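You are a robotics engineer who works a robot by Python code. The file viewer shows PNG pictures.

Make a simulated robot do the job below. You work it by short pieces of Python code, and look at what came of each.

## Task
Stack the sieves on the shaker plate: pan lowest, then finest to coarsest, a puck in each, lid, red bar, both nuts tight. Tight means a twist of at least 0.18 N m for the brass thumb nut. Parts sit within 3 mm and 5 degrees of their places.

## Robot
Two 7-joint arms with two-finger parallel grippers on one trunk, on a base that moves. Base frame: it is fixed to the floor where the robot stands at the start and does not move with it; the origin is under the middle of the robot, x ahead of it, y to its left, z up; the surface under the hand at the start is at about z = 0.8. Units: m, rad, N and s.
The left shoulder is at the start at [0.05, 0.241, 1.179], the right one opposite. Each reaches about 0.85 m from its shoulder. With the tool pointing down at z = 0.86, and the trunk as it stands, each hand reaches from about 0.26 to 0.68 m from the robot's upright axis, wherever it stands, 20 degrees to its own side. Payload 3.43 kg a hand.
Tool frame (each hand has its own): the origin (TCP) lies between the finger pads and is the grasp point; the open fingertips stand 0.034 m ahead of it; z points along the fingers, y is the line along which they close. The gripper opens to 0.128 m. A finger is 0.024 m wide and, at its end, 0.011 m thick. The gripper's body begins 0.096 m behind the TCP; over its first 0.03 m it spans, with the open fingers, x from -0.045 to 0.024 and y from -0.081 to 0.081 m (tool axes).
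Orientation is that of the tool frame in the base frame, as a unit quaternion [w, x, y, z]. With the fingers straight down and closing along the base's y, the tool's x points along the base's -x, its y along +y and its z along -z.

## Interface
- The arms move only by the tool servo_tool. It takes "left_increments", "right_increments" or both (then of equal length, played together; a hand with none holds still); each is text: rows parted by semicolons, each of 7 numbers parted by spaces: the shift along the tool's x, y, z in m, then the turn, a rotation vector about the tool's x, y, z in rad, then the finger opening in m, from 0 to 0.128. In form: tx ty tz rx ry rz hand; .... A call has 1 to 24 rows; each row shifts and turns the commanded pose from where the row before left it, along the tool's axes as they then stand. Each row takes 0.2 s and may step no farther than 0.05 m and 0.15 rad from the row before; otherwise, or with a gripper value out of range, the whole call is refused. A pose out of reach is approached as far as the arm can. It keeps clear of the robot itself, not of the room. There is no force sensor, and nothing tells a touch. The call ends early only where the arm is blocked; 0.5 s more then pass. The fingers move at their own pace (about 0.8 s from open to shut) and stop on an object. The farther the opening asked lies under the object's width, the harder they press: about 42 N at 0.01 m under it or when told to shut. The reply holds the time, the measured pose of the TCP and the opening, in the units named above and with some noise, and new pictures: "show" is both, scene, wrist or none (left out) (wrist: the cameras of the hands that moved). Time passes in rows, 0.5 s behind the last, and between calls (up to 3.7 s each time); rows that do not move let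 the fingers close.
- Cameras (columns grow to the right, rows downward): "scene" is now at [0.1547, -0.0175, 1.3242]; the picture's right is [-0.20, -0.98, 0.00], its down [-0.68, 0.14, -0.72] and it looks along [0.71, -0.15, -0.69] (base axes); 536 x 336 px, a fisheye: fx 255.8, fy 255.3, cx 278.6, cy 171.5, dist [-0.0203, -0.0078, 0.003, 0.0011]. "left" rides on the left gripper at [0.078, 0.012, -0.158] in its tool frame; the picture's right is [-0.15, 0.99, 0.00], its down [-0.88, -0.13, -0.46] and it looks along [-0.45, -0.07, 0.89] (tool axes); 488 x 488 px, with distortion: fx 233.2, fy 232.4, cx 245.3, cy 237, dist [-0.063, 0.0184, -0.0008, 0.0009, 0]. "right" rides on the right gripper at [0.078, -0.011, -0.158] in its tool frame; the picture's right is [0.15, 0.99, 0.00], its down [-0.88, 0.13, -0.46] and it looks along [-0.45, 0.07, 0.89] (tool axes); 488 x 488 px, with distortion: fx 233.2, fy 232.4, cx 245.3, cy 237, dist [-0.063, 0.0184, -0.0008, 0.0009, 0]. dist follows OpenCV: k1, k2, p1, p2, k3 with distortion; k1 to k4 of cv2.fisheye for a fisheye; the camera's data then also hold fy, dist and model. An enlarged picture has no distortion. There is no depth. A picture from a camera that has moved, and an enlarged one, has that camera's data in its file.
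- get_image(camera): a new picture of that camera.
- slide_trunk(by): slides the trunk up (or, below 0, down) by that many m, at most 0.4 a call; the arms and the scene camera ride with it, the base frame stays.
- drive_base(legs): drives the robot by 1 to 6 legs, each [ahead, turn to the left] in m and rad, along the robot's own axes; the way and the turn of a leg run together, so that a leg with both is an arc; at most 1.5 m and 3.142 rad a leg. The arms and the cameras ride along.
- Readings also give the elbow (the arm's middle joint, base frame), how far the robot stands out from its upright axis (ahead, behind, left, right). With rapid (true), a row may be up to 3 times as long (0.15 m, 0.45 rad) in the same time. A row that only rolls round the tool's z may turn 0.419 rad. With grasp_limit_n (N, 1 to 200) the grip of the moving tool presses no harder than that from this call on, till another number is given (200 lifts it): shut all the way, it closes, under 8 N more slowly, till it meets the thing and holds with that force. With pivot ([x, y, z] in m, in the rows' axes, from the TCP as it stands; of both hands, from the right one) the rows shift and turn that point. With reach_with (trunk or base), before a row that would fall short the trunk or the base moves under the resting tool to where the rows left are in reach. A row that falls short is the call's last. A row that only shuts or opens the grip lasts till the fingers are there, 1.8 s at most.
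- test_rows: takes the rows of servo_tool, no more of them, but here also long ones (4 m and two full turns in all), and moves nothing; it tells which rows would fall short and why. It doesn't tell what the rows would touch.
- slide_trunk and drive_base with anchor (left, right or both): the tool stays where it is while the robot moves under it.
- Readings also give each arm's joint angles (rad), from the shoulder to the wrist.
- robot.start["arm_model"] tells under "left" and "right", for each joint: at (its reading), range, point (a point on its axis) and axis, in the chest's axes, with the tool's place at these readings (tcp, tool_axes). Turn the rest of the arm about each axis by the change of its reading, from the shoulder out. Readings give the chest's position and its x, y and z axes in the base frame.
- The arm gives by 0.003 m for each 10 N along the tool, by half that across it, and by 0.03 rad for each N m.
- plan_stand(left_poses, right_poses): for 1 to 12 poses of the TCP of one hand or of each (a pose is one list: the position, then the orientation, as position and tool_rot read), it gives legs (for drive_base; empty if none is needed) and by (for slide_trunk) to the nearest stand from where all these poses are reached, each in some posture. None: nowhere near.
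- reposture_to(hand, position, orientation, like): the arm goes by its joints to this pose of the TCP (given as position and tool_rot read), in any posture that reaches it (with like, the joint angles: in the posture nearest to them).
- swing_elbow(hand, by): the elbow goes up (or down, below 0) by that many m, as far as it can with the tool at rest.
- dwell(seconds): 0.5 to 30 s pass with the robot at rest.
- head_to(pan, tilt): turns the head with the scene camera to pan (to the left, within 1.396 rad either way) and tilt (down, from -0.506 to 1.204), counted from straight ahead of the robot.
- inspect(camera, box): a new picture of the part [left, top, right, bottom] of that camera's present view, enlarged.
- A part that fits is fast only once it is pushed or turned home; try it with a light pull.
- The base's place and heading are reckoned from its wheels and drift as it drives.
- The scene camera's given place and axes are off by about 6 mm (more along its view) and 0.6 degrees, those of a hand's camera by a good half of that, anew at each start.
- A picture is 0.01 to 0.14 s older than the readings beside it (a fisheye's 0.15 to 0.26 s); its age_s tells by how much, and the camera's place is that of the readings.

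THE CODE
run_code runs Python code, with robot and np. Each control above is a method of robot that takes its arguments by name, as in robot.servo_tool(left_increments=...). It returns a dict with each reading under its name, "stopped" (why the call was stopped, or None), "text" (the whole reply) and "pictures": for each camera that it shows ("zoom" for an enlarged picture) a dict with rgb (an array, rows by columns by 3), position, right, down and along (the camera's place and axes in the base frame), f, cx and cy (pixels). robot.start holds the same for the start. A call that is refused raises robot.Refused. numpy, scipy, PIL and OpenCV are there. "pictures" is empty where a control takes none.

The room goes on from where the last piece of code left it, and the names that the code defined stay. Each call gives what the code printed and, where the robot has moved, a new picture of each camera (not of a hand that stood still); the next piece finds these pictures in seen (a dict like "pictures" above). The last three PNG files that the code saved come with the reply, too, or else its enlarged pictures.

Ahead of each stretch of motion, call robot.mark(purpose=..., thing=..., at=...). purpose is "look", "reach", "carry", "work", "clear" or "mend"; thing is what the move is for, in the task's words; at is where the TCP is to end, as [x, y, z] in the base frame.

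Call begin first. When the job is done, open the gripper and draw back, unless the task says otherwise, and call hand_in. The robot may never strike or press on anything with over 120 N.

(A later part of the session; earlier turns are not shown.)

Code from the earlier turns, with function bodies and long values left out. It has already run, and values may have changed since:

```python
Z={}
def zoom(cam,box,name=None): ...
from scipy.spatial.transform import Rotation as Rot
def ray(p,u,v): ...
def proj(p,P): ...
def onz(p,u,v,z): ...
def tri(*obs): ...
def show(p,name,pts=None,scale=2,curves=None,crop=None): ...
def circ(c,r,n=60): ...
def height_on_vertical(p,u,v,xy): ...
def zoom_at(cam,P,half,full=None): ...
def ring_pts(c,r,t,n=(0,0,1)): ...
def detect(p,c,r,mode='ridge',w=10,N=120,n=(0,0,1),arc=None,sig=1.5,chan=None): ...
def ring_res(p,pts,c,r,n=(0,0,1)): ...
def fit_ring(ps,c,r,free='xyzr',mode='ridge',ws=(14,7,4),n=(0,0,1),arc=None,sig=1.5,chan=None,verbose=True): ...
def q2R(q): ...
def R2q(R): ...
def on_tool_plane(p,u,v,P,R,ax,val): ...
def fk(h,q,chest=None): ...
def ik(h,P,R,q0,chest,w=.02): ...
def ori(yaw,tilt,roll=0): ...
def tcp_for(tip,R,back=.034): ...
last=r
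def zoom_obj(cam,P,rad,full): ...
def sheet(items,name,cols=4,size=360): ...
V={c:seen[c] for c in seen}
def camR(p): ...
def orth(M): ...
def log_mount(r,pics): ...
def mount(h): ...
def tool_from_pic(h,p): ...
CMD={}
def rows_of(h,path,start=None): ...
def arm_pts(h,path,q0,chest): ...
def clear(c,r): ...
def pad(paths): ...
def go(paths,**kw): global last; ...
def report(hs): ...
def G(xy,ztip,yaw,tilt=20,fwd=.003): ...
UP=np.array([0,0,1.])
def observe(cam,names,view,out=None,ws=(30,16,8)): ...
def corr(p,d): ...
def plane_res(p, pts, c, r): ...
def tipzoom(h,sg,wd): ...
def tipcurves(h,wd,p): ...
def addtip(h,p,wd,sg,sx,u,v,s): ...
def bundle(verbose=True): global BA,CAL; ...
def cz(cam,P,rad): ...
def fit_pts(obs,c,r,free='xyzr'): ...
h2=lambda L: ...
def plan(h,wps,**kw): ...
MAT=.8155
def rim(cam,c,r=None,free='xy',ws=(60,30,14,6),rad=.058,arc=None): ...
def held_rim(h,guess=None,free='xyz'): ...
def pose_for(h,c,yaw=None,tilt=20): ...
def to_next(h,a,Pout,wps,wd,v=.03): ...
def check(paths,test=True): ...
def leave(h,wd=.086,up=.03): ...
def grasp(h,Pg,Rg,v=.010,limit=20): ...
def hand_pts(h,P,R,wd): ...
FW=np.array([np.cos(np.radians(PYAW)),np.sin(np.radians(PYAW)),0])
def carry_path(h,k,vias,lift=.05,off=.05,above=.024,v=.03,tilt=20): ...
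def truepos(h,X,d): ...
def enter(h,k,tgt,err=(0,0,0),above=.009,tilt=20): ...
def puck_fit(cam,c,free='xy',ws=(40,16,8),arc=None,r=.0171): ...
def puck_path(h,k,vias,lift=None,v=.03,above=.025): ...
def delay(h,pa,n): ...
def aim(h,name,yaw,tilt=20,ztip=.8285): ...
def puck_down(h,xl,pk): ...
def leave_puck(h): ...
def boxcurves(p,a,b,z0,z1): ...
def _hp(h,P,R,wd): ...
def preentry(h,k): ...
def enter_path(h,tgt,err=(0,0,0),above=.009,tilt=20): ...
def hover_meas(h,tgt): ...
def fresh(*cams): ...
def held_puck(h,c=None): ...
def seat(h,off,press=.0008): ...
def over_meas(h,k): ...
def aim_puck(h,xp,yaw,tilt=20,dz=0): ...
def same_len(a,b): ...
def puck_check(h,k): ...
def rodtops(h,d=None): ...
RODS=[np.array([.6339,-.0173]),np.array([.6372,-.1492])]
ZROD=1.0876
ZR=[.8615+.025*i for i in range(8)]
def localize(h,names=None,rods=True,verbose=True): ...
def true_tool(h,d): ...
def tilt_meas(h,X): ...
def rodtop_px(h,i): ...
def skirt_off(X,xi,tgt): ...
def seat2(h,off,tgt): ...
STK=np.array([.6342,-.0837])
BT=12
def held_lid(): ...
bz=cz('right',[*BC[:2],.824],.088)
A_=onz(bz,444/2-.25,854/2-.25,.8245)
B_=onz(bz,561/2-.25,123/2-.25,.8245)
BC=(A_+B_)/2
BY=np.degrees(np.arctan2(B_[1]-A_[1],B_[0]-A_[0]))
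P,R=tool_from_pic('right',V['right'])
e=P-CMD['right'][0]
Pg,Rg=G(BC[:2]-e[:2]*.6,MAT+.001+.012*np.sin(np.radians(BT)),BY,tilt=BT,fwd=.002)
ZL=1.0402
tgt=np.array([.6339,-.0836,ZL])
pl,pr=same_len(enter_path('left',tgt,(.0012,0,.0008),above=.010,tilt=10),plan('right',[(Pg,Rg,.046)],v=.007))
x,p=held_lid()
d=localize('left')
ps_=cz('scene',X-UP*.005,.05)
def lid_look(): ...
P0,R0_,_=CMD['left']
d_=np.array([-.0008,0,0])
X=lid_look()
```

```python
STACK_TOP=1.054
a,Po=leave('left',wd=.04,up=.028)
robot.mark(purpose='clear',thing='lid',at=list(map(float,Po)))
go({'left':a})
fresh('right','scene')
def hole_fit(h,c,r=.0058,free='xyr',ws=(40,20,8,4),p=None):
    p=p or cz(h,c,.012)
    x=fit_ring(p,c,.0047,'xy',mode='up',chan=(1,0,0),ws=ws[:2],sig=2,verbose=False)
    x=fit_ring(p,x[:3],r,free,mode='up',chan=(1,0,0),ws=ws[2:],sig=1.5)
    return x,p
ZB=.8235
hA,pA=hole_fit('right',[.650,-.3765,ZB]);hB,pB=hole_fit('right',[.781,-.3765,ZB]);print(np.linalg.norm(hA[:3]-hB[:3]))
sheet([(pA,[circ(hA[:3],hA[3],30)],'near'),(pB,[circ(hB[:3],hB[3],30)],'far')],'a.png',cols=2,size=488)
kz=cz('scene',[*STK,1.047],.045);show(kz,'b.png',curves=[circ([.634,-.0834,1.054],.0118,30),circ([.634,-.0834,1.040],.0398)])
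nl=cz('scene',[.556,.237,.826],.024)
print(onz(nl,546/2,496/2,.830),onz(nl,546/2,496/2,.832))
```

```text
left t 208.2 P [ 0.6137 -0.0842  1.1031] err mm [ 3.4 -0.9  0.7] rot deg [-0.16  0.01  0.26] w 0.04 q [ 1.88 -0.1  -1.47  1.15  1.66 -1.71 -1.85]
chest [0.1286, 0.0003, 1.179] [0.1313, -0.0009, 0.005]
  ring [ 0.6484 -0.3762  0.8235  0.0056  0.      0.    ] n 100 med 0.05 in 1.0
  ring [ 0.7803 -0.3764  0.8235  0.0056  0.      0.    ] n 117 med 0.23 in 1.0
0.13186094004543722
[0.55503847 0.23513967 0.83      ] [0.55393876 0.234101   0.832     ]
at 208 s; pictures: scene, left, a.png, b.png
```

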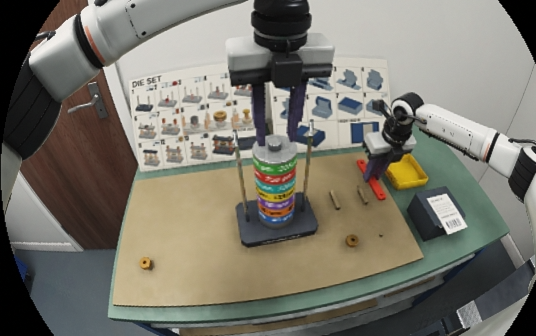

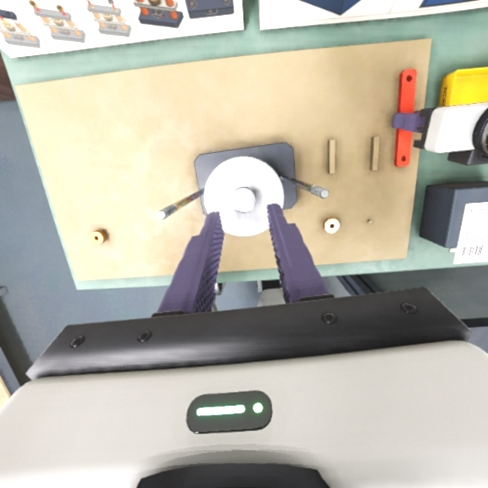

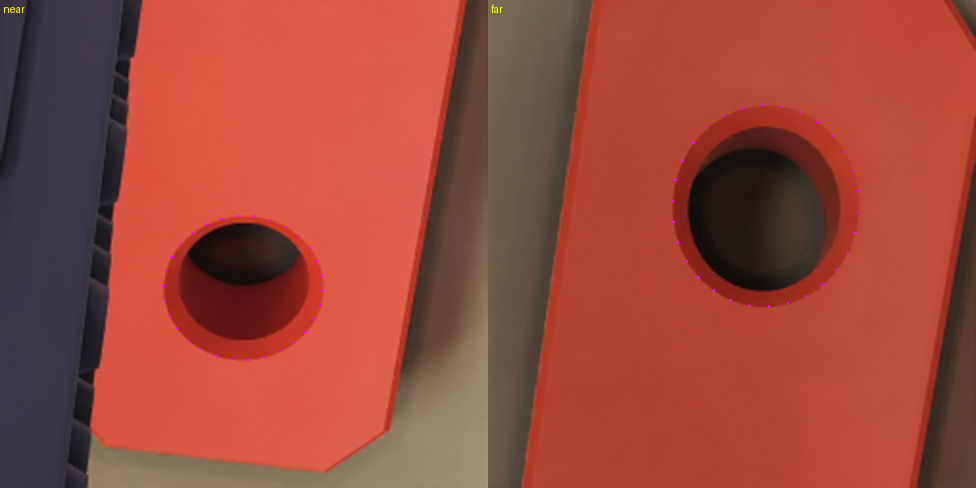

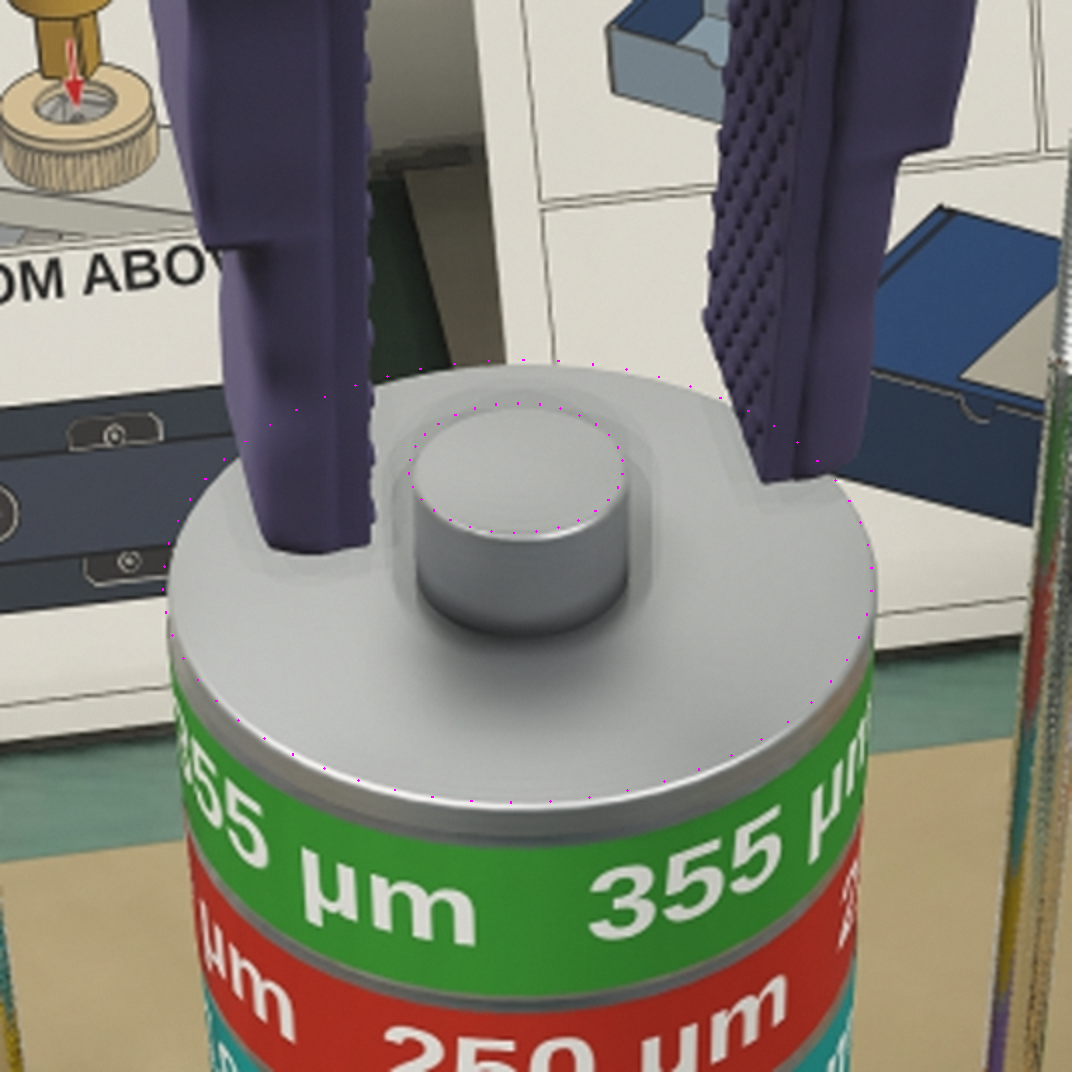

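```python
def test_long(h,poses):
    t=robot.test_rows(**{h+'_increments':';'.join(rows_of(h,poses))})['text'];print(h,t)
Pn=np.array([*RODS[0],1.128])
poses=[(Pn,ori(0,0,180),.04)]+[(Pn,ori(a,0,180),.04) for a in range(20,321,20)]
test_long('left',poses)
poses=[(Pn,ori(0,0,180),.04)]+[(Pn,ori(-a,0,180),.04) for a in range(10,91,10)]
test_long('left',poses)
Pn=np.array([*RODS[1],1.128])
poses=[(np.array([.68,-.35,1.0]),ori(0,5,180),0),(Pn,ori(0,0,180),0)]+[(Pn,ori(a,0,180),0) for a in range(20,281,20)]
test_long('right',poses)
poses=[(np.array([.68,-.35,1.0]),ori(0,5,180),0),(Pn,ori(0,0,180),0)]+[(Pn,ori(-a,0,180),0) for a in range(20,161,20)]
test_long('right',poses)
print(last['text'])
```

```text
left left hand would fall short: row 17 (row 17: joint 5, 7 at its end (1 is at the shoulder); short by 0.001 m and 0.087 rad; another posture of the arm reaches the last pose; with reach_with the robot looks for a place from which the rows are in reach)
left left hand would fall short: row 7, 8, 9, 10 (row 7: joint 7 at its end (1 is at the shoulder); short by 0.001 m and 0.122 rad; another posture of the arm reaches the last pose; with reach_with the robot looks for a place from which the rows are in reach)
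right right hand would fall short: row 6, 7, 8, 9, 10, 11, 12, 13, 14, 15, 16 (row 6: the arm would meet the other arm; short by 0.001 m and 0.384 rad; another posture of the arm reaches the last pose; with reach_with the robot looks for a place from which the rows are in reach)
right right hand would fall short: row 8, 9, 10 (row 8: the arm would meet the other arm; short by 0.001 m and 0.105 rad; another posture of the arm reaches the last pose; with reach_with the robot looks for a place from which the rows are in reach)
time_s: 208.2
left_position: [0.6117, -0.0842, 1.1038]
left_tool_rot: [0.0, 0.996, 0.018, 0.088]
left_width: 0.04
left_joint angles: [1.885, -0.096, -1.471, 1.147, 1.663, -1.707, -1.852]
left_elbow: [0.4684, 0.1936, 1.2744]
right_position: [0.7101, -0.3764, 0.8522]
right_tool_rot: [0.001, 0.995, 0.0, 0.104]
right_width: 0.0236
right_joint angles: [1.344, 0.908, -1.52, 1.3, -1.759, 1.22, 0.419]
right_elbow: [0.3805, -0.4734, 1.1339]
left joints allow a turn about the tool's z of: [1.047, -4.887]
trunk travel left (down, up): [-0.35, 0.051]
robot x, y, heading: [0.1313, -0.0009, 0.005]
stands out: [0.643, 0.28, 0.296, 0.533]
chest position: [0.1286, 0.0003, 1.179]
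chest axes: [[1.0, 0.0018, 0.0001], [-0.0018, 1.0, 0.0001], [-0.0001, -0.0001, 1.0]]
head pan, tilt: [-0.204, 0.763]
at 208 s; pictures: scene
```

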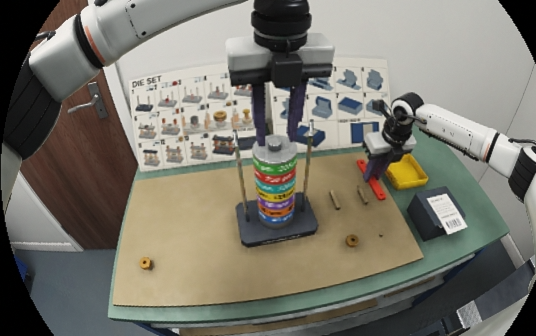

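```python
P,R=tool_from_pic('right',V['right'])
BAR=[R.T@(hA[:3]-P),R.T@(hB[:3]-P),R.T@UP];print([b.round(4) for b in BAR])
robot.mark(purpose='carry',thing='red bar',at=[.6355,-.0833,1.092])
z0=last['chest position'][2]
last=robot.slide_trunk(by=.045);print(last['text'])
for h in CMD: CMD[h][0]=CMD[h][0]+UP*.045
report(['left','right'])
```

```text
[array([-0.0659, -0.0008,  0.0156]), array([ 0.0631, -0.0003,  0.0429]), array([ 0.2063,  0.0041, -0.9785])]
time_s: 209.3
left_position: [0.6136, -0.0839, 1.1469]
left_tool_rot: [-0.001, 0.996, 0.018, 0.087]
left_width: 0.04
left_joint angles: [1.895, -0.096, -1.489, 1.143, 1.679, -1.698, -1.855]
left_elbow: [0.4671, 0.1897, 1.3204]
right_position: [0.7096, -0.3779, 0.8946]
right_tool_rot: [0.002, 0.995, 0.0, 0.103]
right_width: 0.0236
right_joint angles: [1.368, 0.909, -1.56, 1.304, -1.74, 1.206, 0.424]
right_elbow: [0.3816, -0.4742, 1.1813]
trunk travel left (down, up): [-0.395, 0.006]
robot x, y, heading: [0.1313, -0.0009, 0.005]
stands out: [0.642, 0.28, 0.296, 0.533]
chest position: [0.1296, -0.0006, 1.2227]
chest axes: [[1.0, 0.0018, -0.0004], [-0.0018, 1.0, 0.0002], [0.0004, -0.0002, 1.0]]
head pan, tilt: [-0.204, 0.763]
left t 209.3 P [ 0.6138 -0.0831  1.147 ] err mm [ 3.4  0.2 -0.4] rot deg [-0.08  0.09  0.21] w 0.04 q [ 1.9  -0.1  -1.49  1.14  1.68 -1.7  -1.86]
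right t 209.3 P [ 0.71   -0.3764  0.8956] err mm [-0.8  0.8 -1.7] rot deg [-0.09  0.24  0.16] w 0.0236 q [ 1.37  0.91 -1.56  1.3  -1.74  1.21  0.42]
chest [0.1296, -0.0006, 1.2227] [0.1313, -0.0009, 0.005]
at 209 s; pictures: scene, right, left
```

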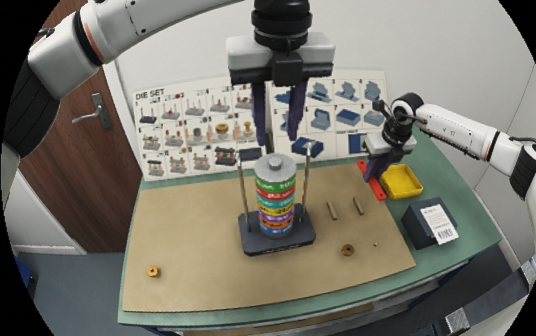

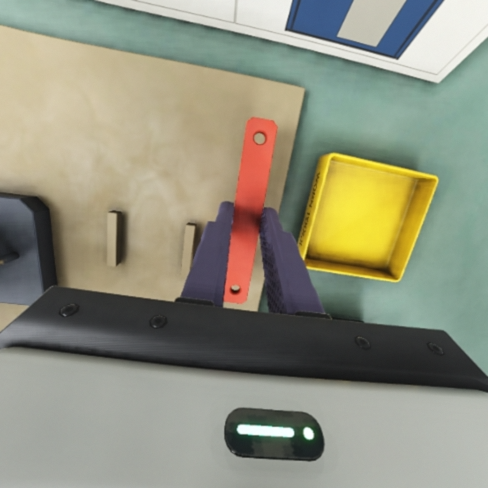

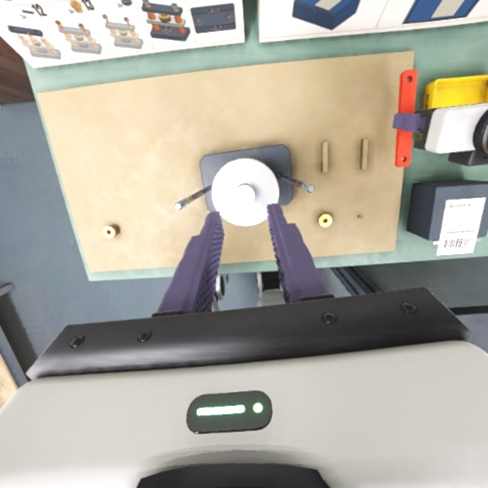

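```python
def bar_pose(zt,dx=0,A=None,B=None):
    A=np.array([*RODS[1],zt]) if A is None else A;B=np.array([*RODS[0],zt]) if B is None else B
    u=BAR[1]-BAR[0];u/=np.linalg.norm(u);n=BAR[2]-u*(BAR[2]@u);n/=np.linalg.norm(n)
    U=(B-A)/np.linalg.norm(B-A)
    R=np.stack([U,np.cross(UP,U),UP],1)@np.stack([u,np.cross(n,u),n],1).T
    return (A+B)/2+FW*dx-R@((BAR[0]+BAR[1])/2),R
Pe,Re=bar_pose(ZROD+.008+.014,-.03)
pr=plan('right',[(np.array([.69,-.35,1.03]),ori(15,BT,180),0),(np.array([.62,-.25,1.145]),ori(55,BT,180),0),(Pe+[-.005,-.05,.004],Re,0),(Pe,Re,0)],v=.03)
NL=np.array([.5555,.236,.831])
Pg,Rg=G(NL,.8235,140,tilt=0,fwd=0)
pl=plan('left',[(np.array([.56,.07,1.12]),ori(45,4,180),.05),(np.array([.556,.21,.98]),ori(105,0,180),.05),(Pg+UP*.04,Rg,.05)],v=.032,w=.14)
paths={'left':pl,'right':delay('right',pr,max(0,len(pl)-len(pr)))+[pr[-1]]};ok=check(paths)
for P_,R_,_ in pr:
    e=[P_+R_@(BAR[0]+(BAR[1]-BAR[0])*t) for t in np.linspace(-.13,1.13,12)]
    print(int(1e3*min(np.hypot(max(0,np.linalg.norm(x[:2]-rod)-.016),max(0,x[2]-.008-ZROD)) for x in e for rod in RODS)),end=' ')
```

```text
left 19 rows; rods mm [29, 31, 27, 25, 45, 68, 85, 99, 98, 107, 124, 147, 172, 189, 191, 190, 188, 185, 184, 184] stack 145 q [ 1.52  0.91 -1.79  1.9   1.45 -1.33  0.32] ikerr 0.0
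right 20 rows; rods mm [139, 138, 135, 130, 126, 123, 120, 121, 116, 97, 82, 70, 56, 38, 22, 18, 26, 44, 53, 53] stack 161 q [ 1.74  0.52 -1.34  1.55 -1.32  1.7  -0.5 ] ikerr 0.0
hand-hand 0.188 0
every row is in reach
210 207 202 197 187 168 141 111 79 47 25 19 19 21 25 25 21 19
at 209 s; pictures: scene
```

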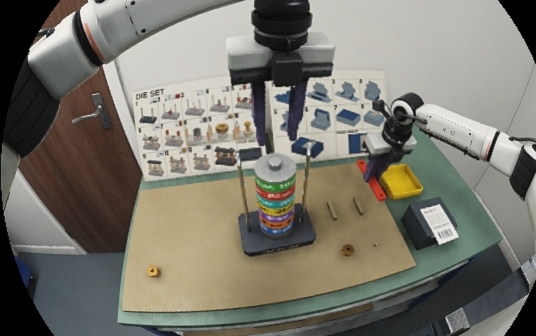

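```python
pr=plan('right',[(np.array([.69,-.35,1.05]),ori(15,BT,180),0),(np.array([.61,-.26,1.16]),ori(55,BT,180),0),(Pe+[-.012,-.05,.016],Re,0),(Pe,Re,0)],v=.03)
pl=plan('left',[(np.array([.555,.07,1.135]),ori(45,4,180),.05),(np.array([.556,.21,.98]),ori(105,0,180),.05),(Pg+UP*.04,Rg,.05)],v=.032,w=.14)
paths={'left':pl+[pl[-1]],'right':delay('right',pr,1)+[pr[-1]]}
if check(paths):
    go(paths)
    def bar_meas(rods=True):
        P,R=tool_from_pic('right',V['right']);H=[];it=[]
        for b in BAR[:2]:
            c=P+R@b;p=cz('right',c,.012);x=fit_ring(p,c,.0056,'xy',mode='up',chan=(1,0,0),ws=(9,5),sig=1.5);H.append(x[:3]);it.append((p,[circ(x[:3],x[3],30)],'hole'))
            print('   moved in grip mm',((x[:3]-c)*1e3).round(1))
        return H,it
    H,it=bar_meas()
    d=localize('right');print([truepos('right',x,d).round(4) for x in H],RODS)
    sheet(it,'a.png',cols=2,size=488)
    nzl=cz('left',NL,.024);show(nzl,'b.png',curves=[circ(NL,.0135)]);Z['nutL1']=nzl
```

```text
left 20 rows; rods mm [30, 35, 32, 32, 51, 72, 89, 102, 106, 111, 126, 148, 172, 189, 191, 190, 188, 185, 184, 184, 184] stack 153 q [ 1.52  0.91 -1.8   1.9   1.45 -1.33  0.32] ikerr 0.0
right 21 rows; rods mm [139, 138, 135, 132, 128, 129, 131, 132, 134, 116, 102, 94, 83, 68, 48, 35, 31, 35, 46, 53, 53] stack 162 q [ 1.74  0.52 -1.34  1.55 -1.32  1.7  -0.5 ] ikerr 0.0
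hand-hand 0.189 0
every row is in reach
left t 213.8 P [0.5604 0.2357 0.8989] err mm [ 4.9 -0.3  1.4] rot deg [-0.16 -0.19  0.02] w 0.0501 q [ 1.48  0.9  -1.75  1.88  1.44 -1.35  0.3 ]
right t 213.8 P [ 0.6037 -0.0865  1.1362] err mm [-2.4  2.3 -2.3] rot deg [0.05 0.23 0.31] w 0.0236 q [ 1.72  0.52 -1.32  1.56 -1.34  1.71 -0.5 ]
chest [0.1284, 0.0007, 1.2226] [0.1313, -0.0009, 0.005]
  ring [ 0.6051 -0.1478  1.1072  0.0056  0.      0.    ] n 120 med 0.02 in 0.99
   moved in grip mm [ 0.1 -0.1  0. ]
  ring [ 0.601  -0.016   1.1074  0.0056  0.      0.    ] n 120 med 0.02 in 1.0
   moved in grip mm [ 0. -0.  0.]
   rod 1 not found
  localized on [] [0] [-0.3  0.7  0.3] [-0.05 -0.02  0.  ] rms 0.27 rod res [0.  0.1]
[array([ 0.6049, -0.1488,  1.1072]), array([ 0.6009, -0.017 ,  1.1072])] [array([ 0.6339, -0.0173]), array([ 0.6372, -0.1492])]
at 214 s; pictures: scene, right, left, a.png, b.png
```

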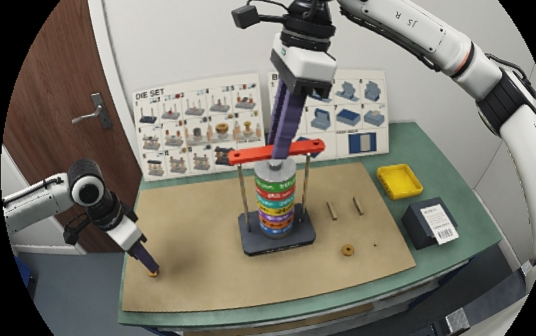

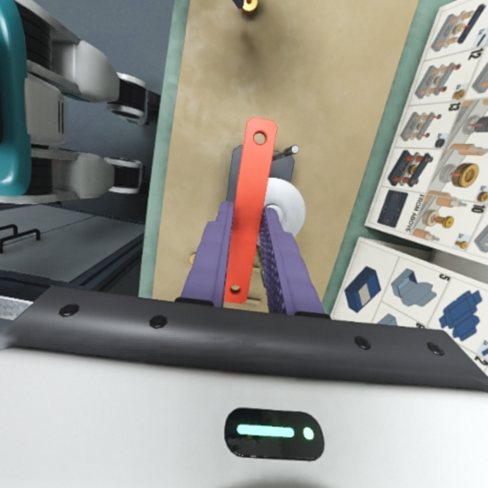

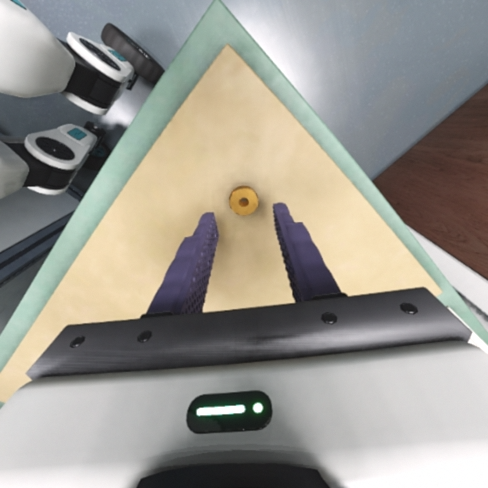

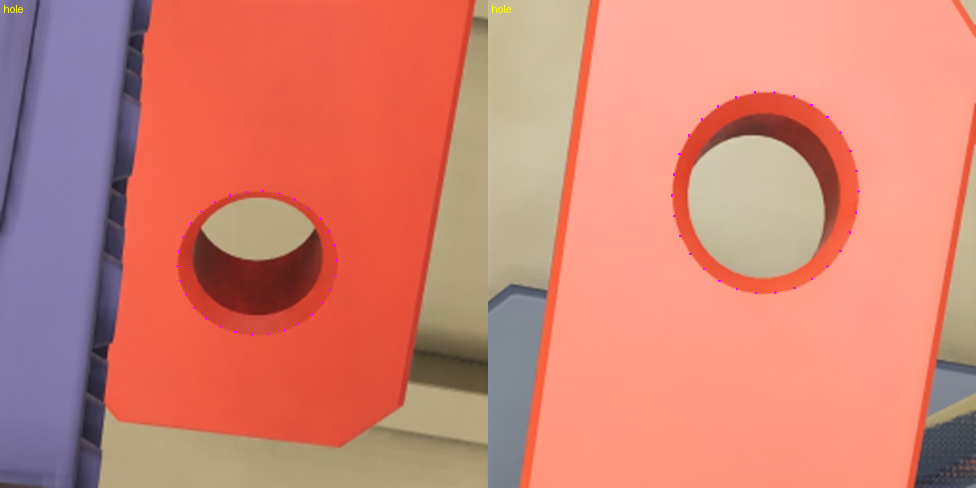

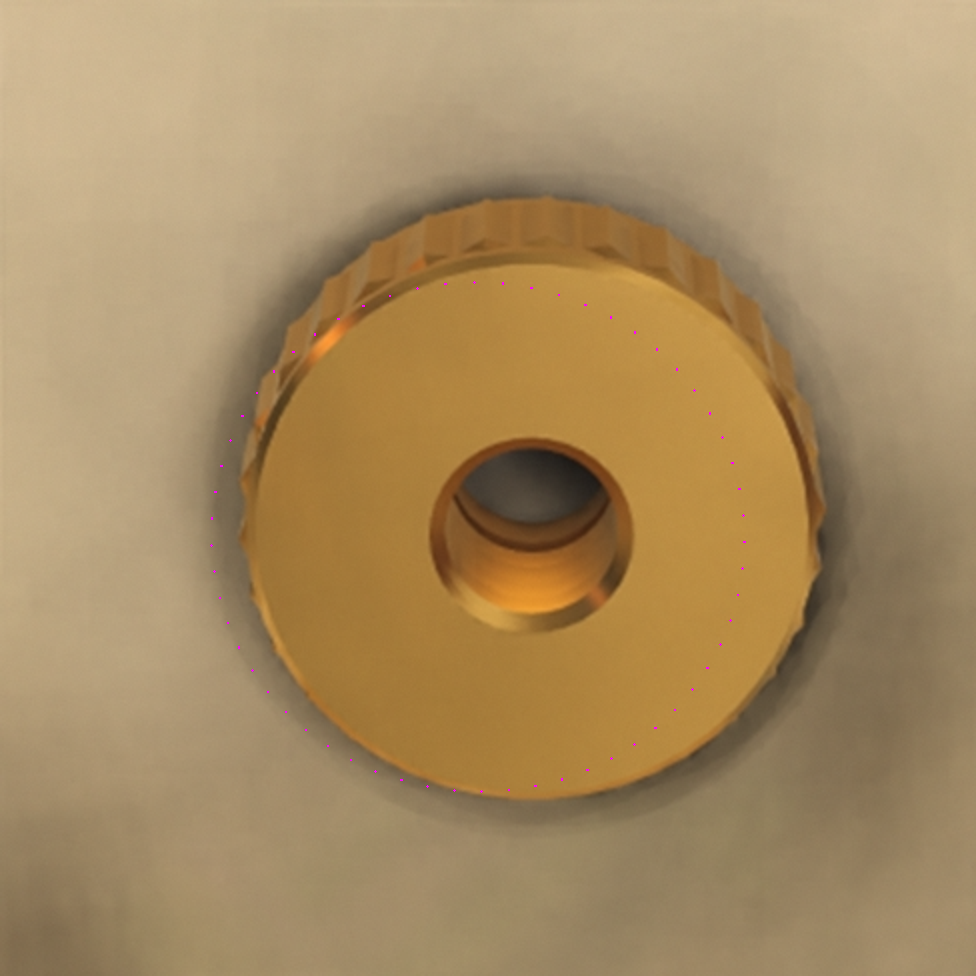

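```python
CMD['left'][0]=CMD['left'][0]+[.0035,0,0];CMD['right'][0]=CMD['right'][0]+[-.0015,.001,-.0017]
def bar_fix(Ht,dz):
    A,B=Ht;mid=(A+B)/2;want=(RODS[0]+RODS[1])/2
    ya=np.arctan2(*(RODS[0]-RODS[1])[::-1])-np.arctan2(*(B-A)[1::-1])
    print('off mm',((mid[:2]-want)*1e3).round(1),'yaw deg',np.degrees(-ya).round(2),'top z',A[2].round(4),B[2].round(4))
    P,R,_=CMD['right'];Q=Rot.from_euler('z',ya).as_matrix();c=P+R@((BAR[0]+BAR[1])/2)
    c2=c+[*(want-mid[:2]),dz];R2=Q@R
    return c2-R2@((BAR[0]+BAR[1])/2),R2
Ph,Rh=bar_fix([truepos('right',x,d) for x in H],-.0072)
pa=plan('right',[(Ph+UP*.005-FW*.006,Rh,0),(Ph,Rh,0)],v=.009)
go({'right':pa+[pa[-1]]})
H,it=bar_meas();fresh('scene')
it2=[]
for i,x in zip((1,0),H):
    ps_=cz('scene',[*RODS[i],1.094],.012);it2.append((ps_,[circ(x,.0056,30),circ([*RODS[i],ZROD],.003,16)],'scene'))
sheet([(p,c+[circ([*RODS[i],ZROD],.003,16)],l) for (p,c,l),i in zip(it,(1,0))]+it2,'a.png',cols=2,size=600)
print([x.round(4) for x in H])
```

```text
off mm [-32.7   0.3] yaw deg 0.33 top z 1.1072 1.1072
right t 215.4 P [ 0.6379 -0.0888  1.1298] err mm [ 0.6 -0.6  0.2] rot deg [-0.04  0.14  0.15] w 0.0236 q [ 1.71  0.47 -1.33  1.41 -1.37  1.71 -0.6 ]
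chest [0.1284, 0.0008, 1.2226] [0.1313, -0.0009, 0.005]
  ring [ 0.6388 -0.1502  1.1009  0.0056  0.      0.    ] n 119 med 0.24 in 1.0
   moved in grip mm [ 0.1 -0.1  0. ]
  ring [ 0.6359 -0.0183  1.1008  0.0056  0.      0.    ] n 120 med 0.23 in 1.0
   moved in grip mm [ 0. -0.  0.]
[array([ 0.6388, -0.1502,  1.1009]), array([ 0.6359, -0.0183,  1.1008])]
at 215 s; pictures: scene, right, a.png
```

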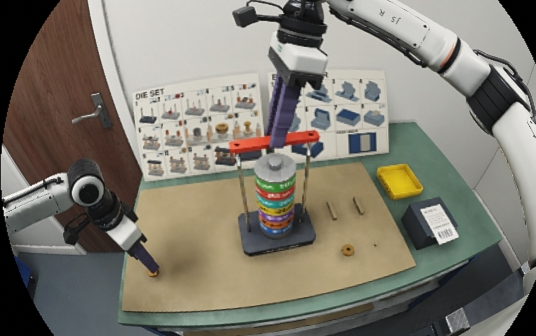

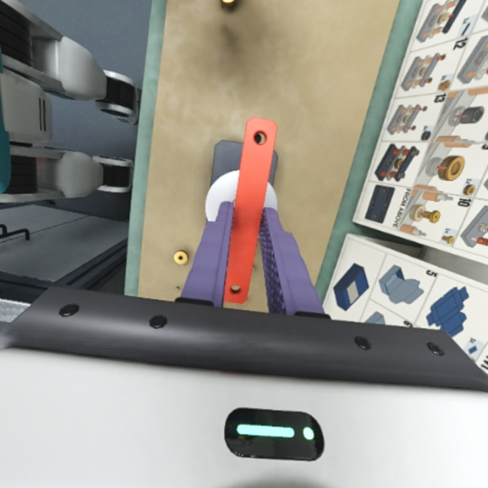

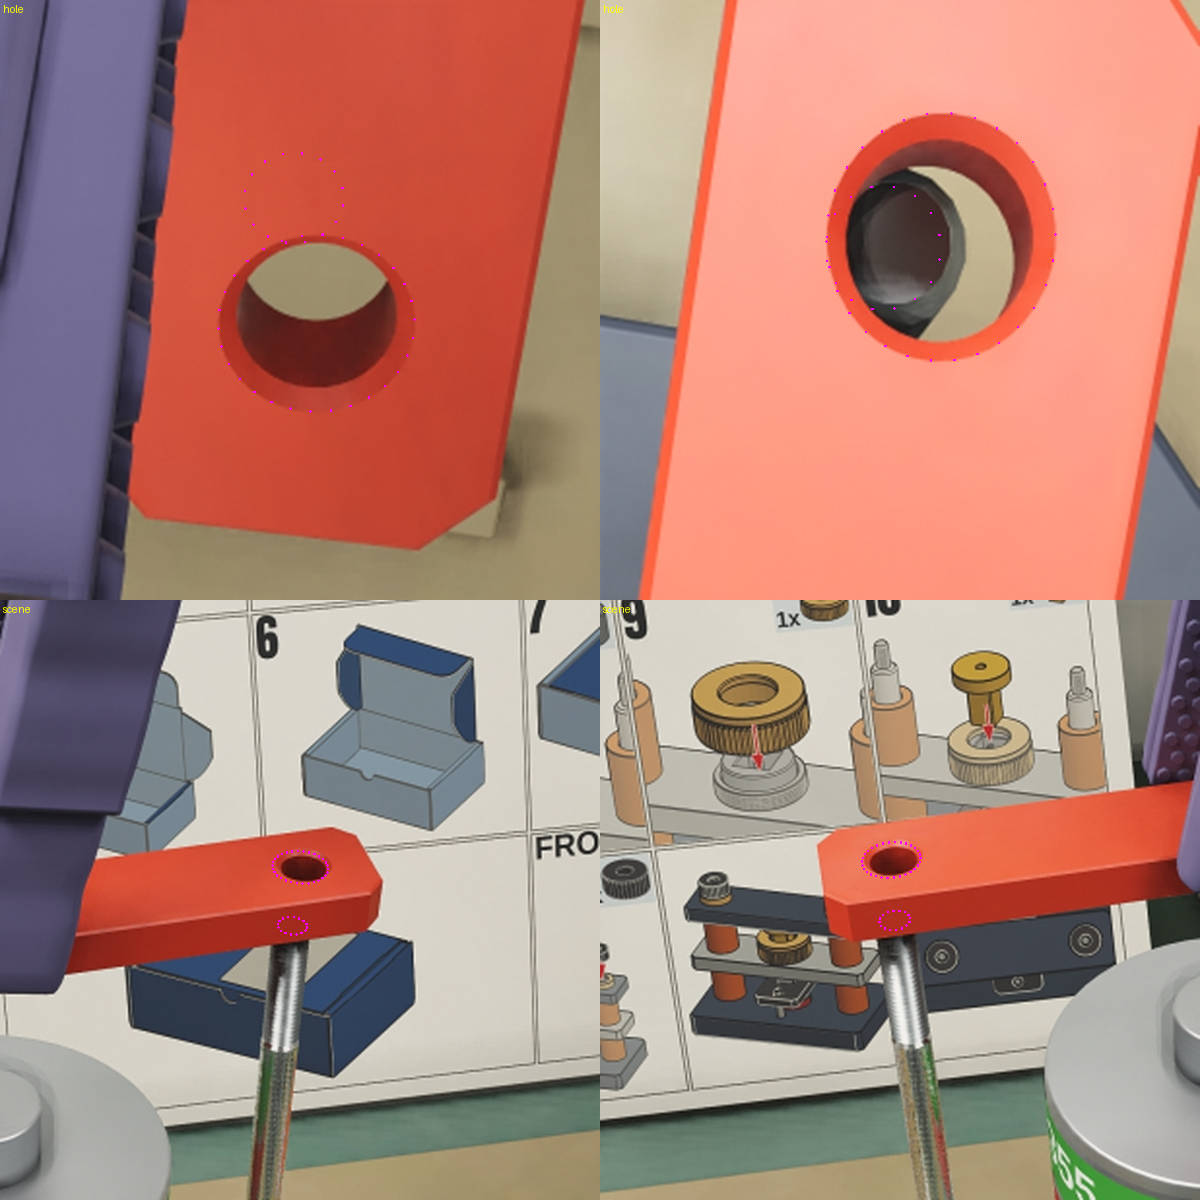

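```python
sc=488/600
rp=onz(it[1][0],301*sc,245*sc,ZROD);e=rp[:2]-RODS[0];print(e*1e3)
Ph,Rh=bar_fix([x-[*e,0] for x in H],0)
go({'right':[(Ph-UP*z,Rh,0) for z in(0,.002,.0045,.007,.0095,.0095)]})
H,it=bar_meas();fresh('scene')
it2=[]
for i,x in zip((1,0),H):
    ps_=cz('scene',[*RODS[i],1.09],.012);it2.append((ps_,[circ(x,.0056,30),circ([*RODS[i],ZROD],.003,16)],'scene'))
sheet([(p,c+[circ([*RODS[i],ZROD],.003,16)],l) for (p,c,l),i in zip(it,(1,0))]+it2,'a.png',cols=2,size=600)
print([x.round(4) for x in H])
```

```text
[0.89385433 0.31145119]
off mm [ 0.9 -1.3] yaw deg -0.15 top z 1.1009 1.1008
right t 217.4 P [ 0.6359 -0.0864  1.1213] err mm [-0.4  0.5  1.2] rot deg [0.07 0.16 0.11] w 0.0236 q [ 1.69  0.47 -1.34  1.44 -1.38  1.7  -0.58]
chest [0.1286, 0.0007, 1.2226] [0.1313, -0.0009, 0.005]
  ring [ 0.637  -0.1477  1.0923  0.0056  0.      0.    ] n 92 med 0.16 in 1.0
   moved in grip mm [ 0.1 -0.   0. ]
  ring [ 0.6338 -0.0158  1.0925  0.0056  0.      0.    ] n 120 med 0.23 in 1.0
   moved in grip mm [0. 0. 0.]
[array([ 0.637 , -0.1477,  1.0923]), array([ 0.6338, -0.0158,  1.0925])]
at 217 s; pictures: scene, right, a.png
```

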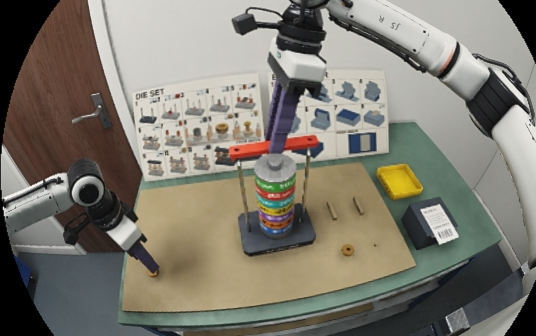

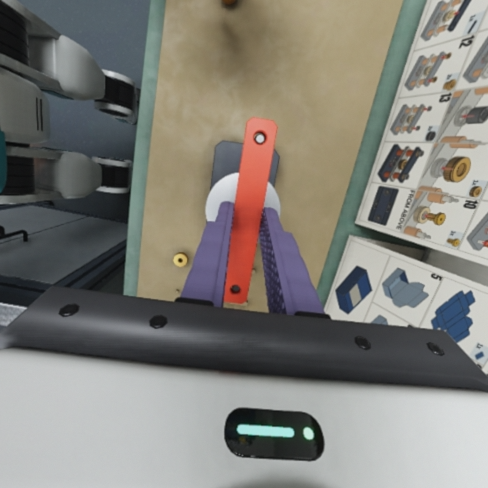

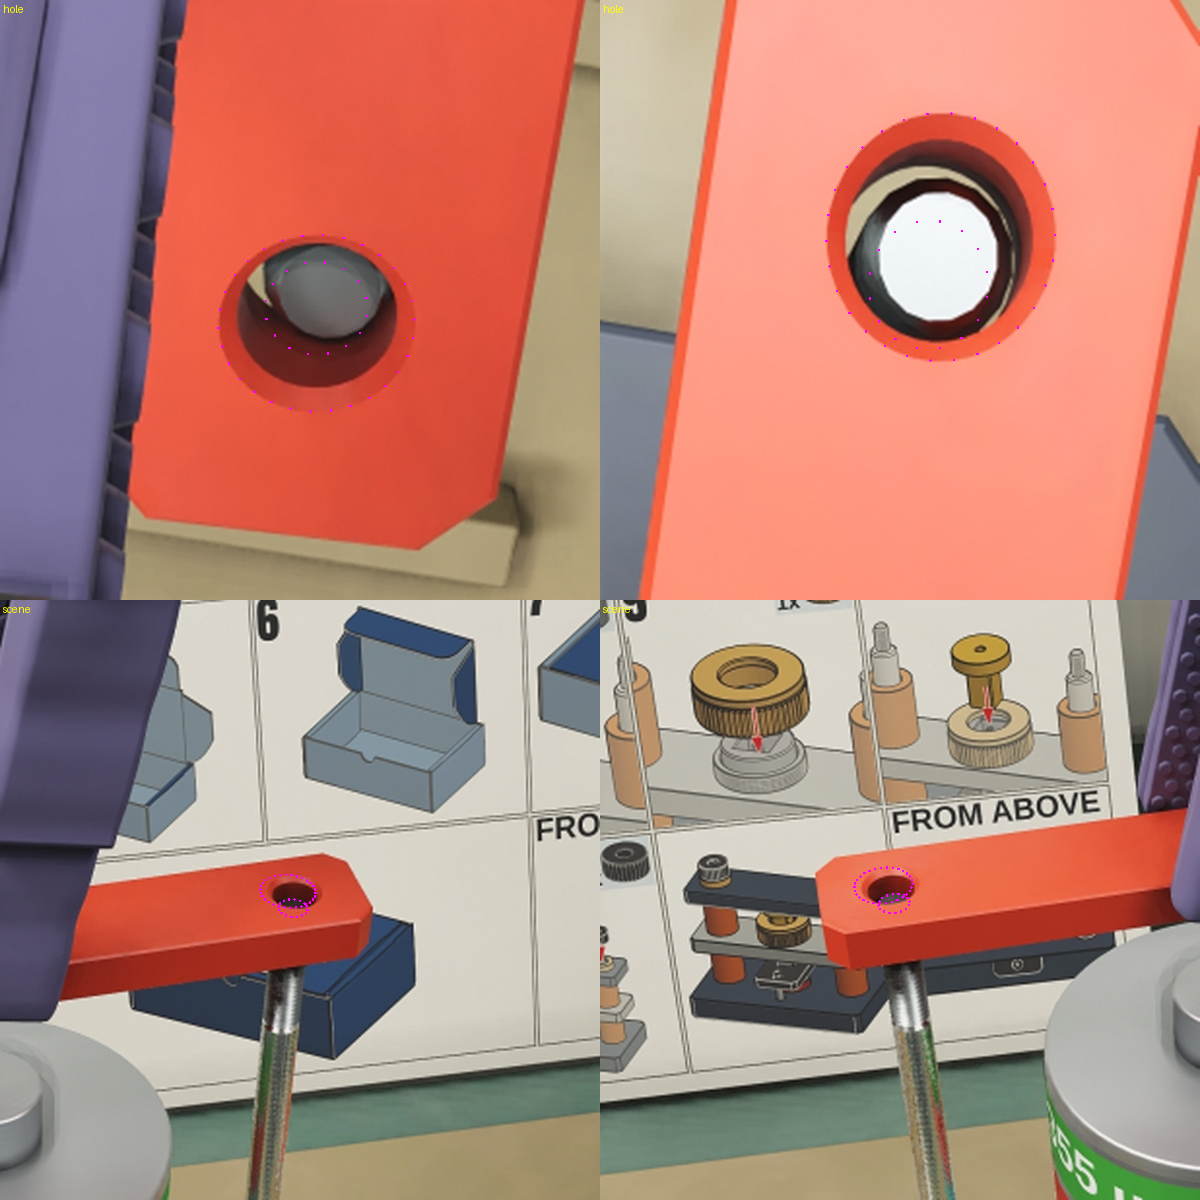

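```python
P0,R0_,_=CMD['right']
go({'right':[(P0-UP*z,R0_,0) for z in(.003,.007,.011,.015,.019,.023,.026,.026)]})
def bar_look():
    fresh('scene');P,R=tool_from_pic('right',V['right']);H=[P+R@b for b in BAR[:2]];print([x.round(4) for x in H])
    ps_=cz('scene',[*STK,1.06],.09);show(ps_,'a.png',curves=[circ(x,.0056,30) for x in H])
    return H
H=bar_look()
```

```text
right t 219.2 P [ 0.6361 -0.0868  1.0952] err mm [-0.3  0.1  1.1] rot deg [ 0.06  0.21 -0.01] w 0.0236 q [ 1.65  0.49 -1.37  1.47 -1.4   1.64 -0.59]
chest [0.1292, -0.0002, 1.2266] [0.1312, -0.0009, 0.005]
[array([ 0.6369, -0.1481,  1.0662]), array([ 0.634 , -0.0162,  1.0664])]
at 219 s; pictures: scene, right, a.png
```

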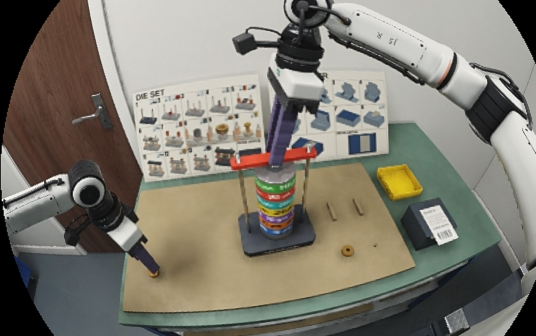

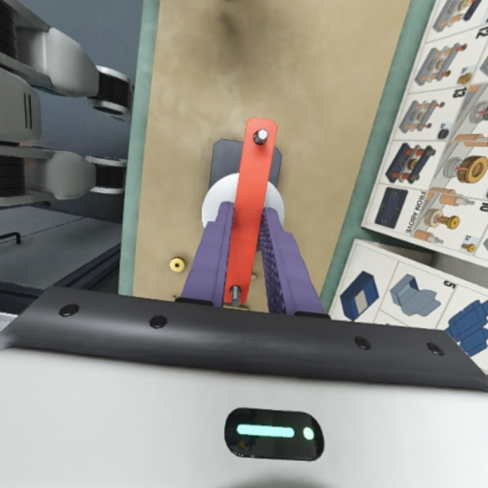

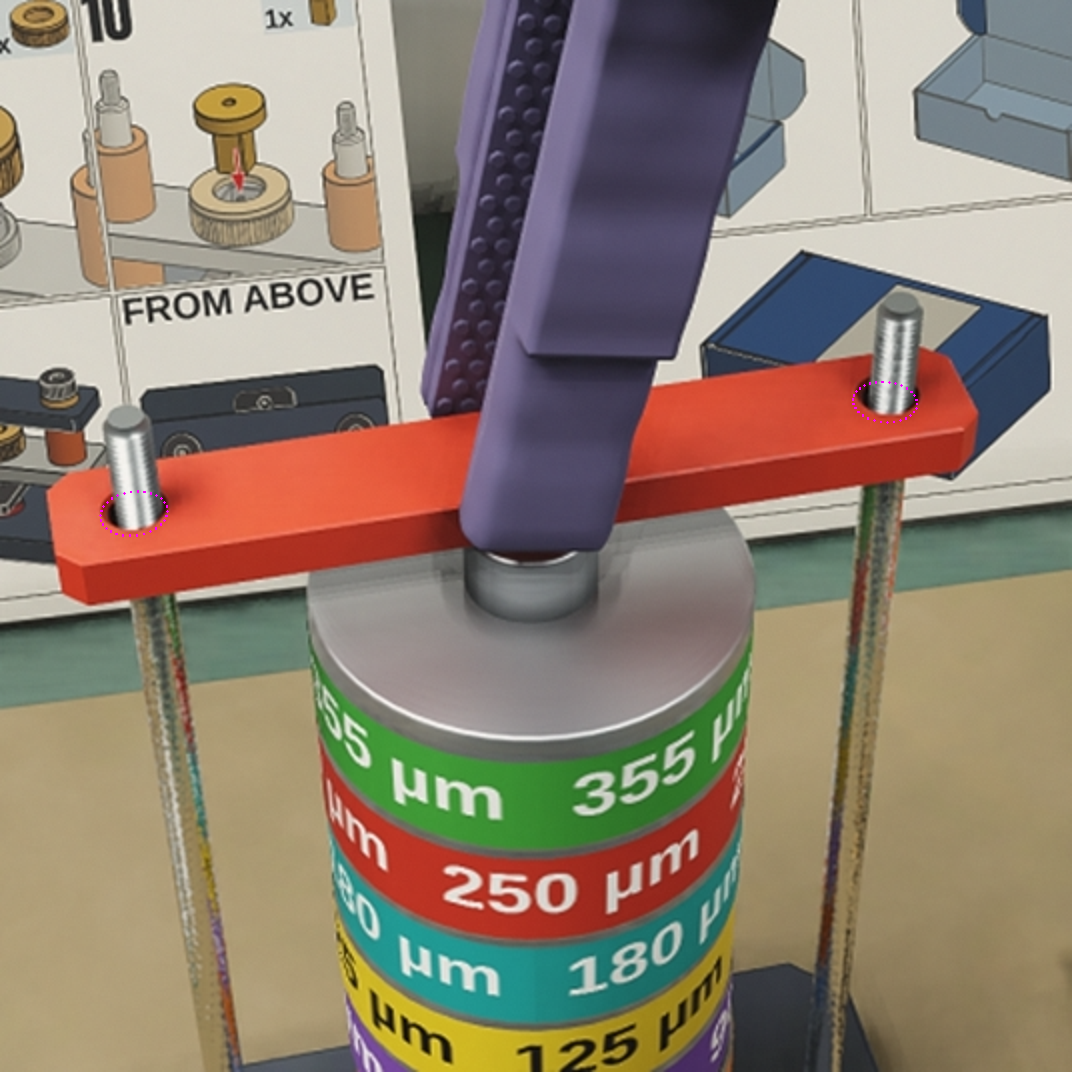

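```python
import inspect as _i
P,R,w=CMD['right']
P2=P+np.array([0,0,-.0045])
robot.mark(purpose='carry',thing='red bar',at=[float(x) for x in P2])
pa=plan('right',[(P2,R,0)],v=.0025)
go({'right':pa+[pa[-1]]})
fresh('scene','right')
H=bar_look()
show(V['right'],'b.png')
```

```text
right t 220.0 P [ 0.6364 -0.0871  1.0925] err mm [ 0.  -0.2  2.8] rot deg [-0.01  0.18  0.14] w 0.0236 q [ 1.65  0.49 -1.38  1.47 -1.41  1.64 -0.59]
chest [0.1291, -0.0002, 1.2265] [0.1313, -0.0009, 0.005]
[array([ 0.6373, -0.1484,  1.0635]), array([ 0.6342, -0.0165,  1.0635])]
at 220 s; pictures: scene, a.png, b.png
```

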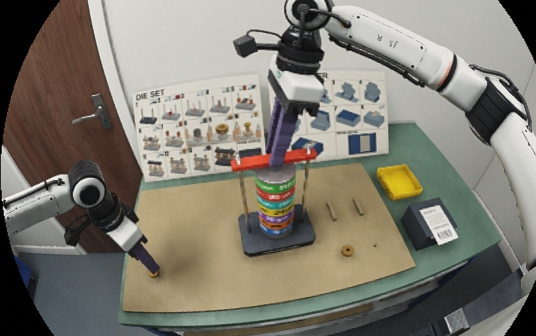

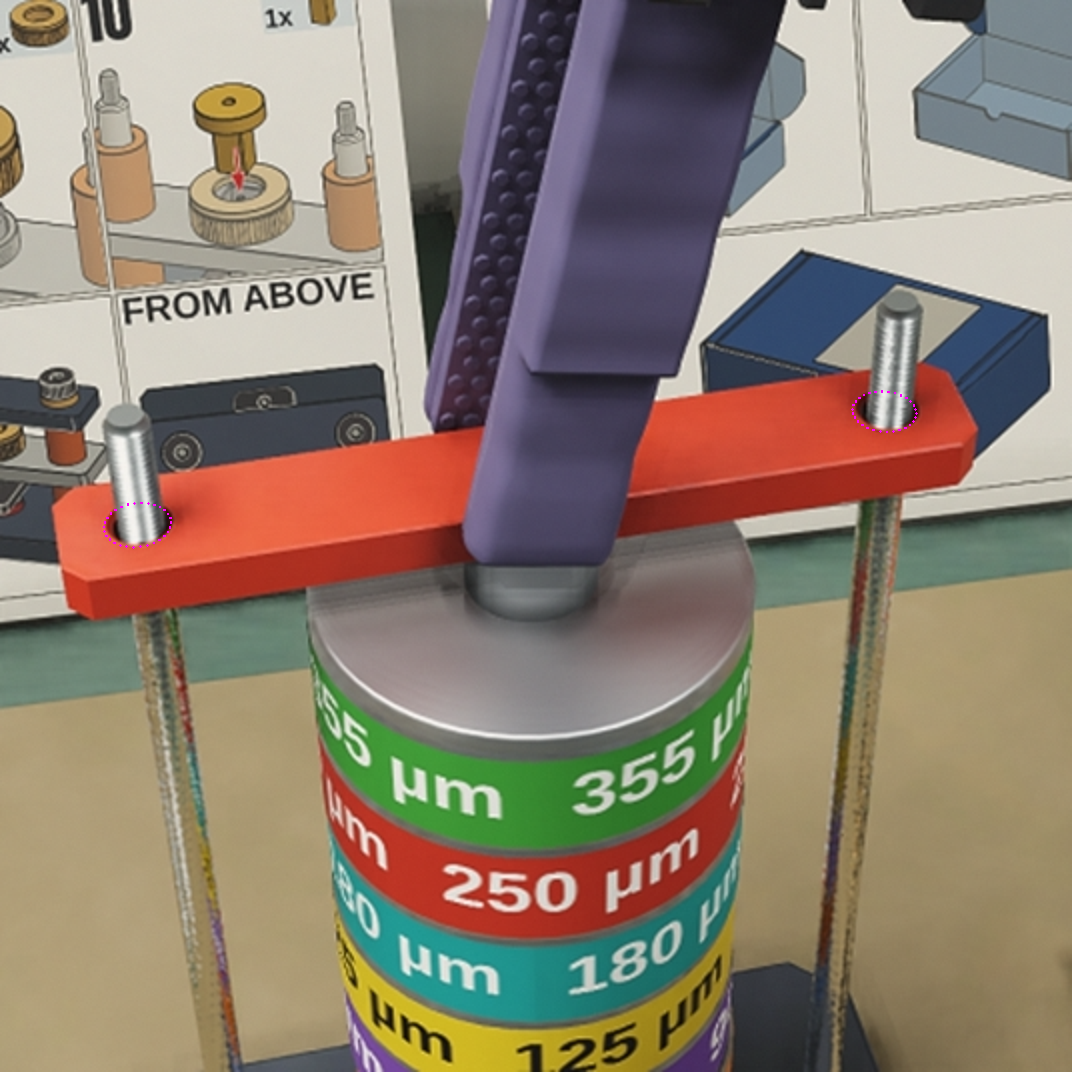

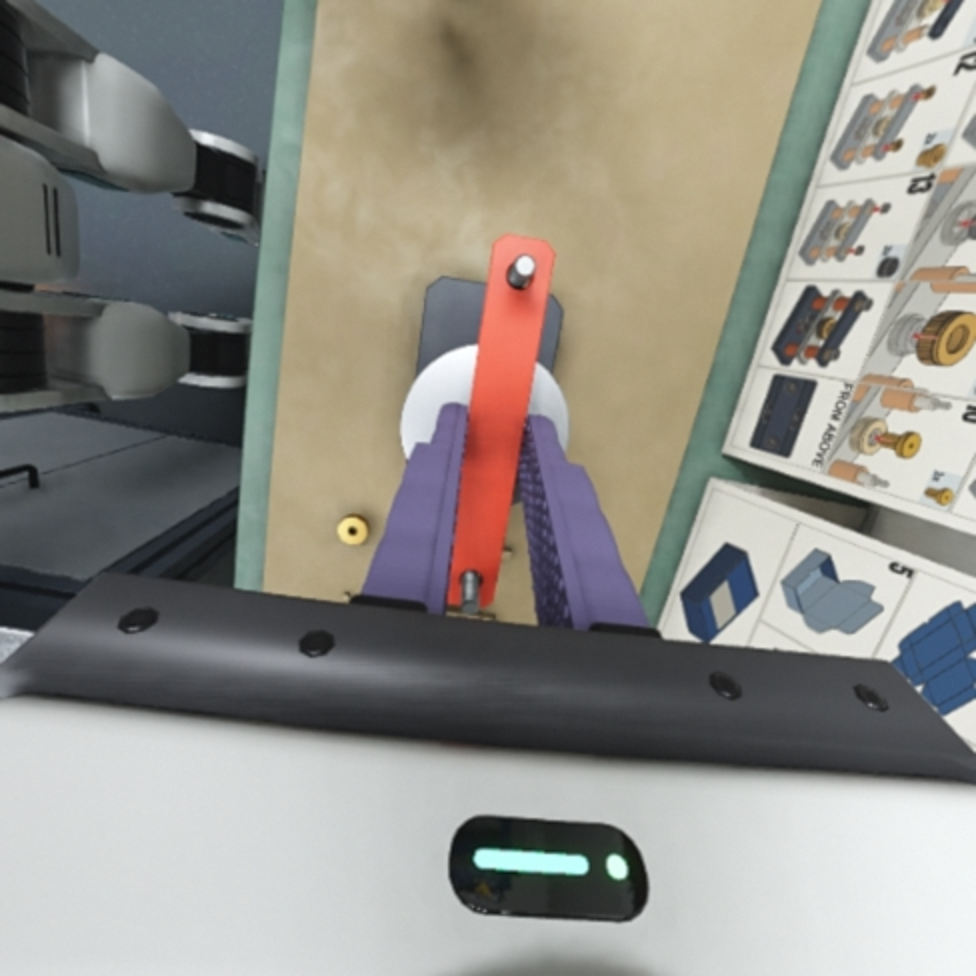

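```python
fresh('left','scene')
p=cz('left',NL,.022);Z['nutL2']=p
show(p,'a.png',curves=[circ(NL,.0135,60),circ(NL,.005,30)])
show(V['left'],'b.png',pts=[NL])
p2=cz('scene',NL,.04);show(p2,'c.png',curves=[circ(NL,.0135,60)])
print(tool_from_pic('left',V['left']),p['rgb'].shape)
```

```text
(array([0.56032374, 0.23575086, 0.89903012]), array([[-7.65912694e-01,  6.42934321e-01,  3.63380268e-03],
       [ 6.42927939e-01,  7.65921301e-01, -2.86804404e-03],
       [-4.62717082e-03,  1.39601932e-04, -9.99989285e-01]])) (488, 488, 3)
at 220 s; pictures: a.png, b.png, c.png
```

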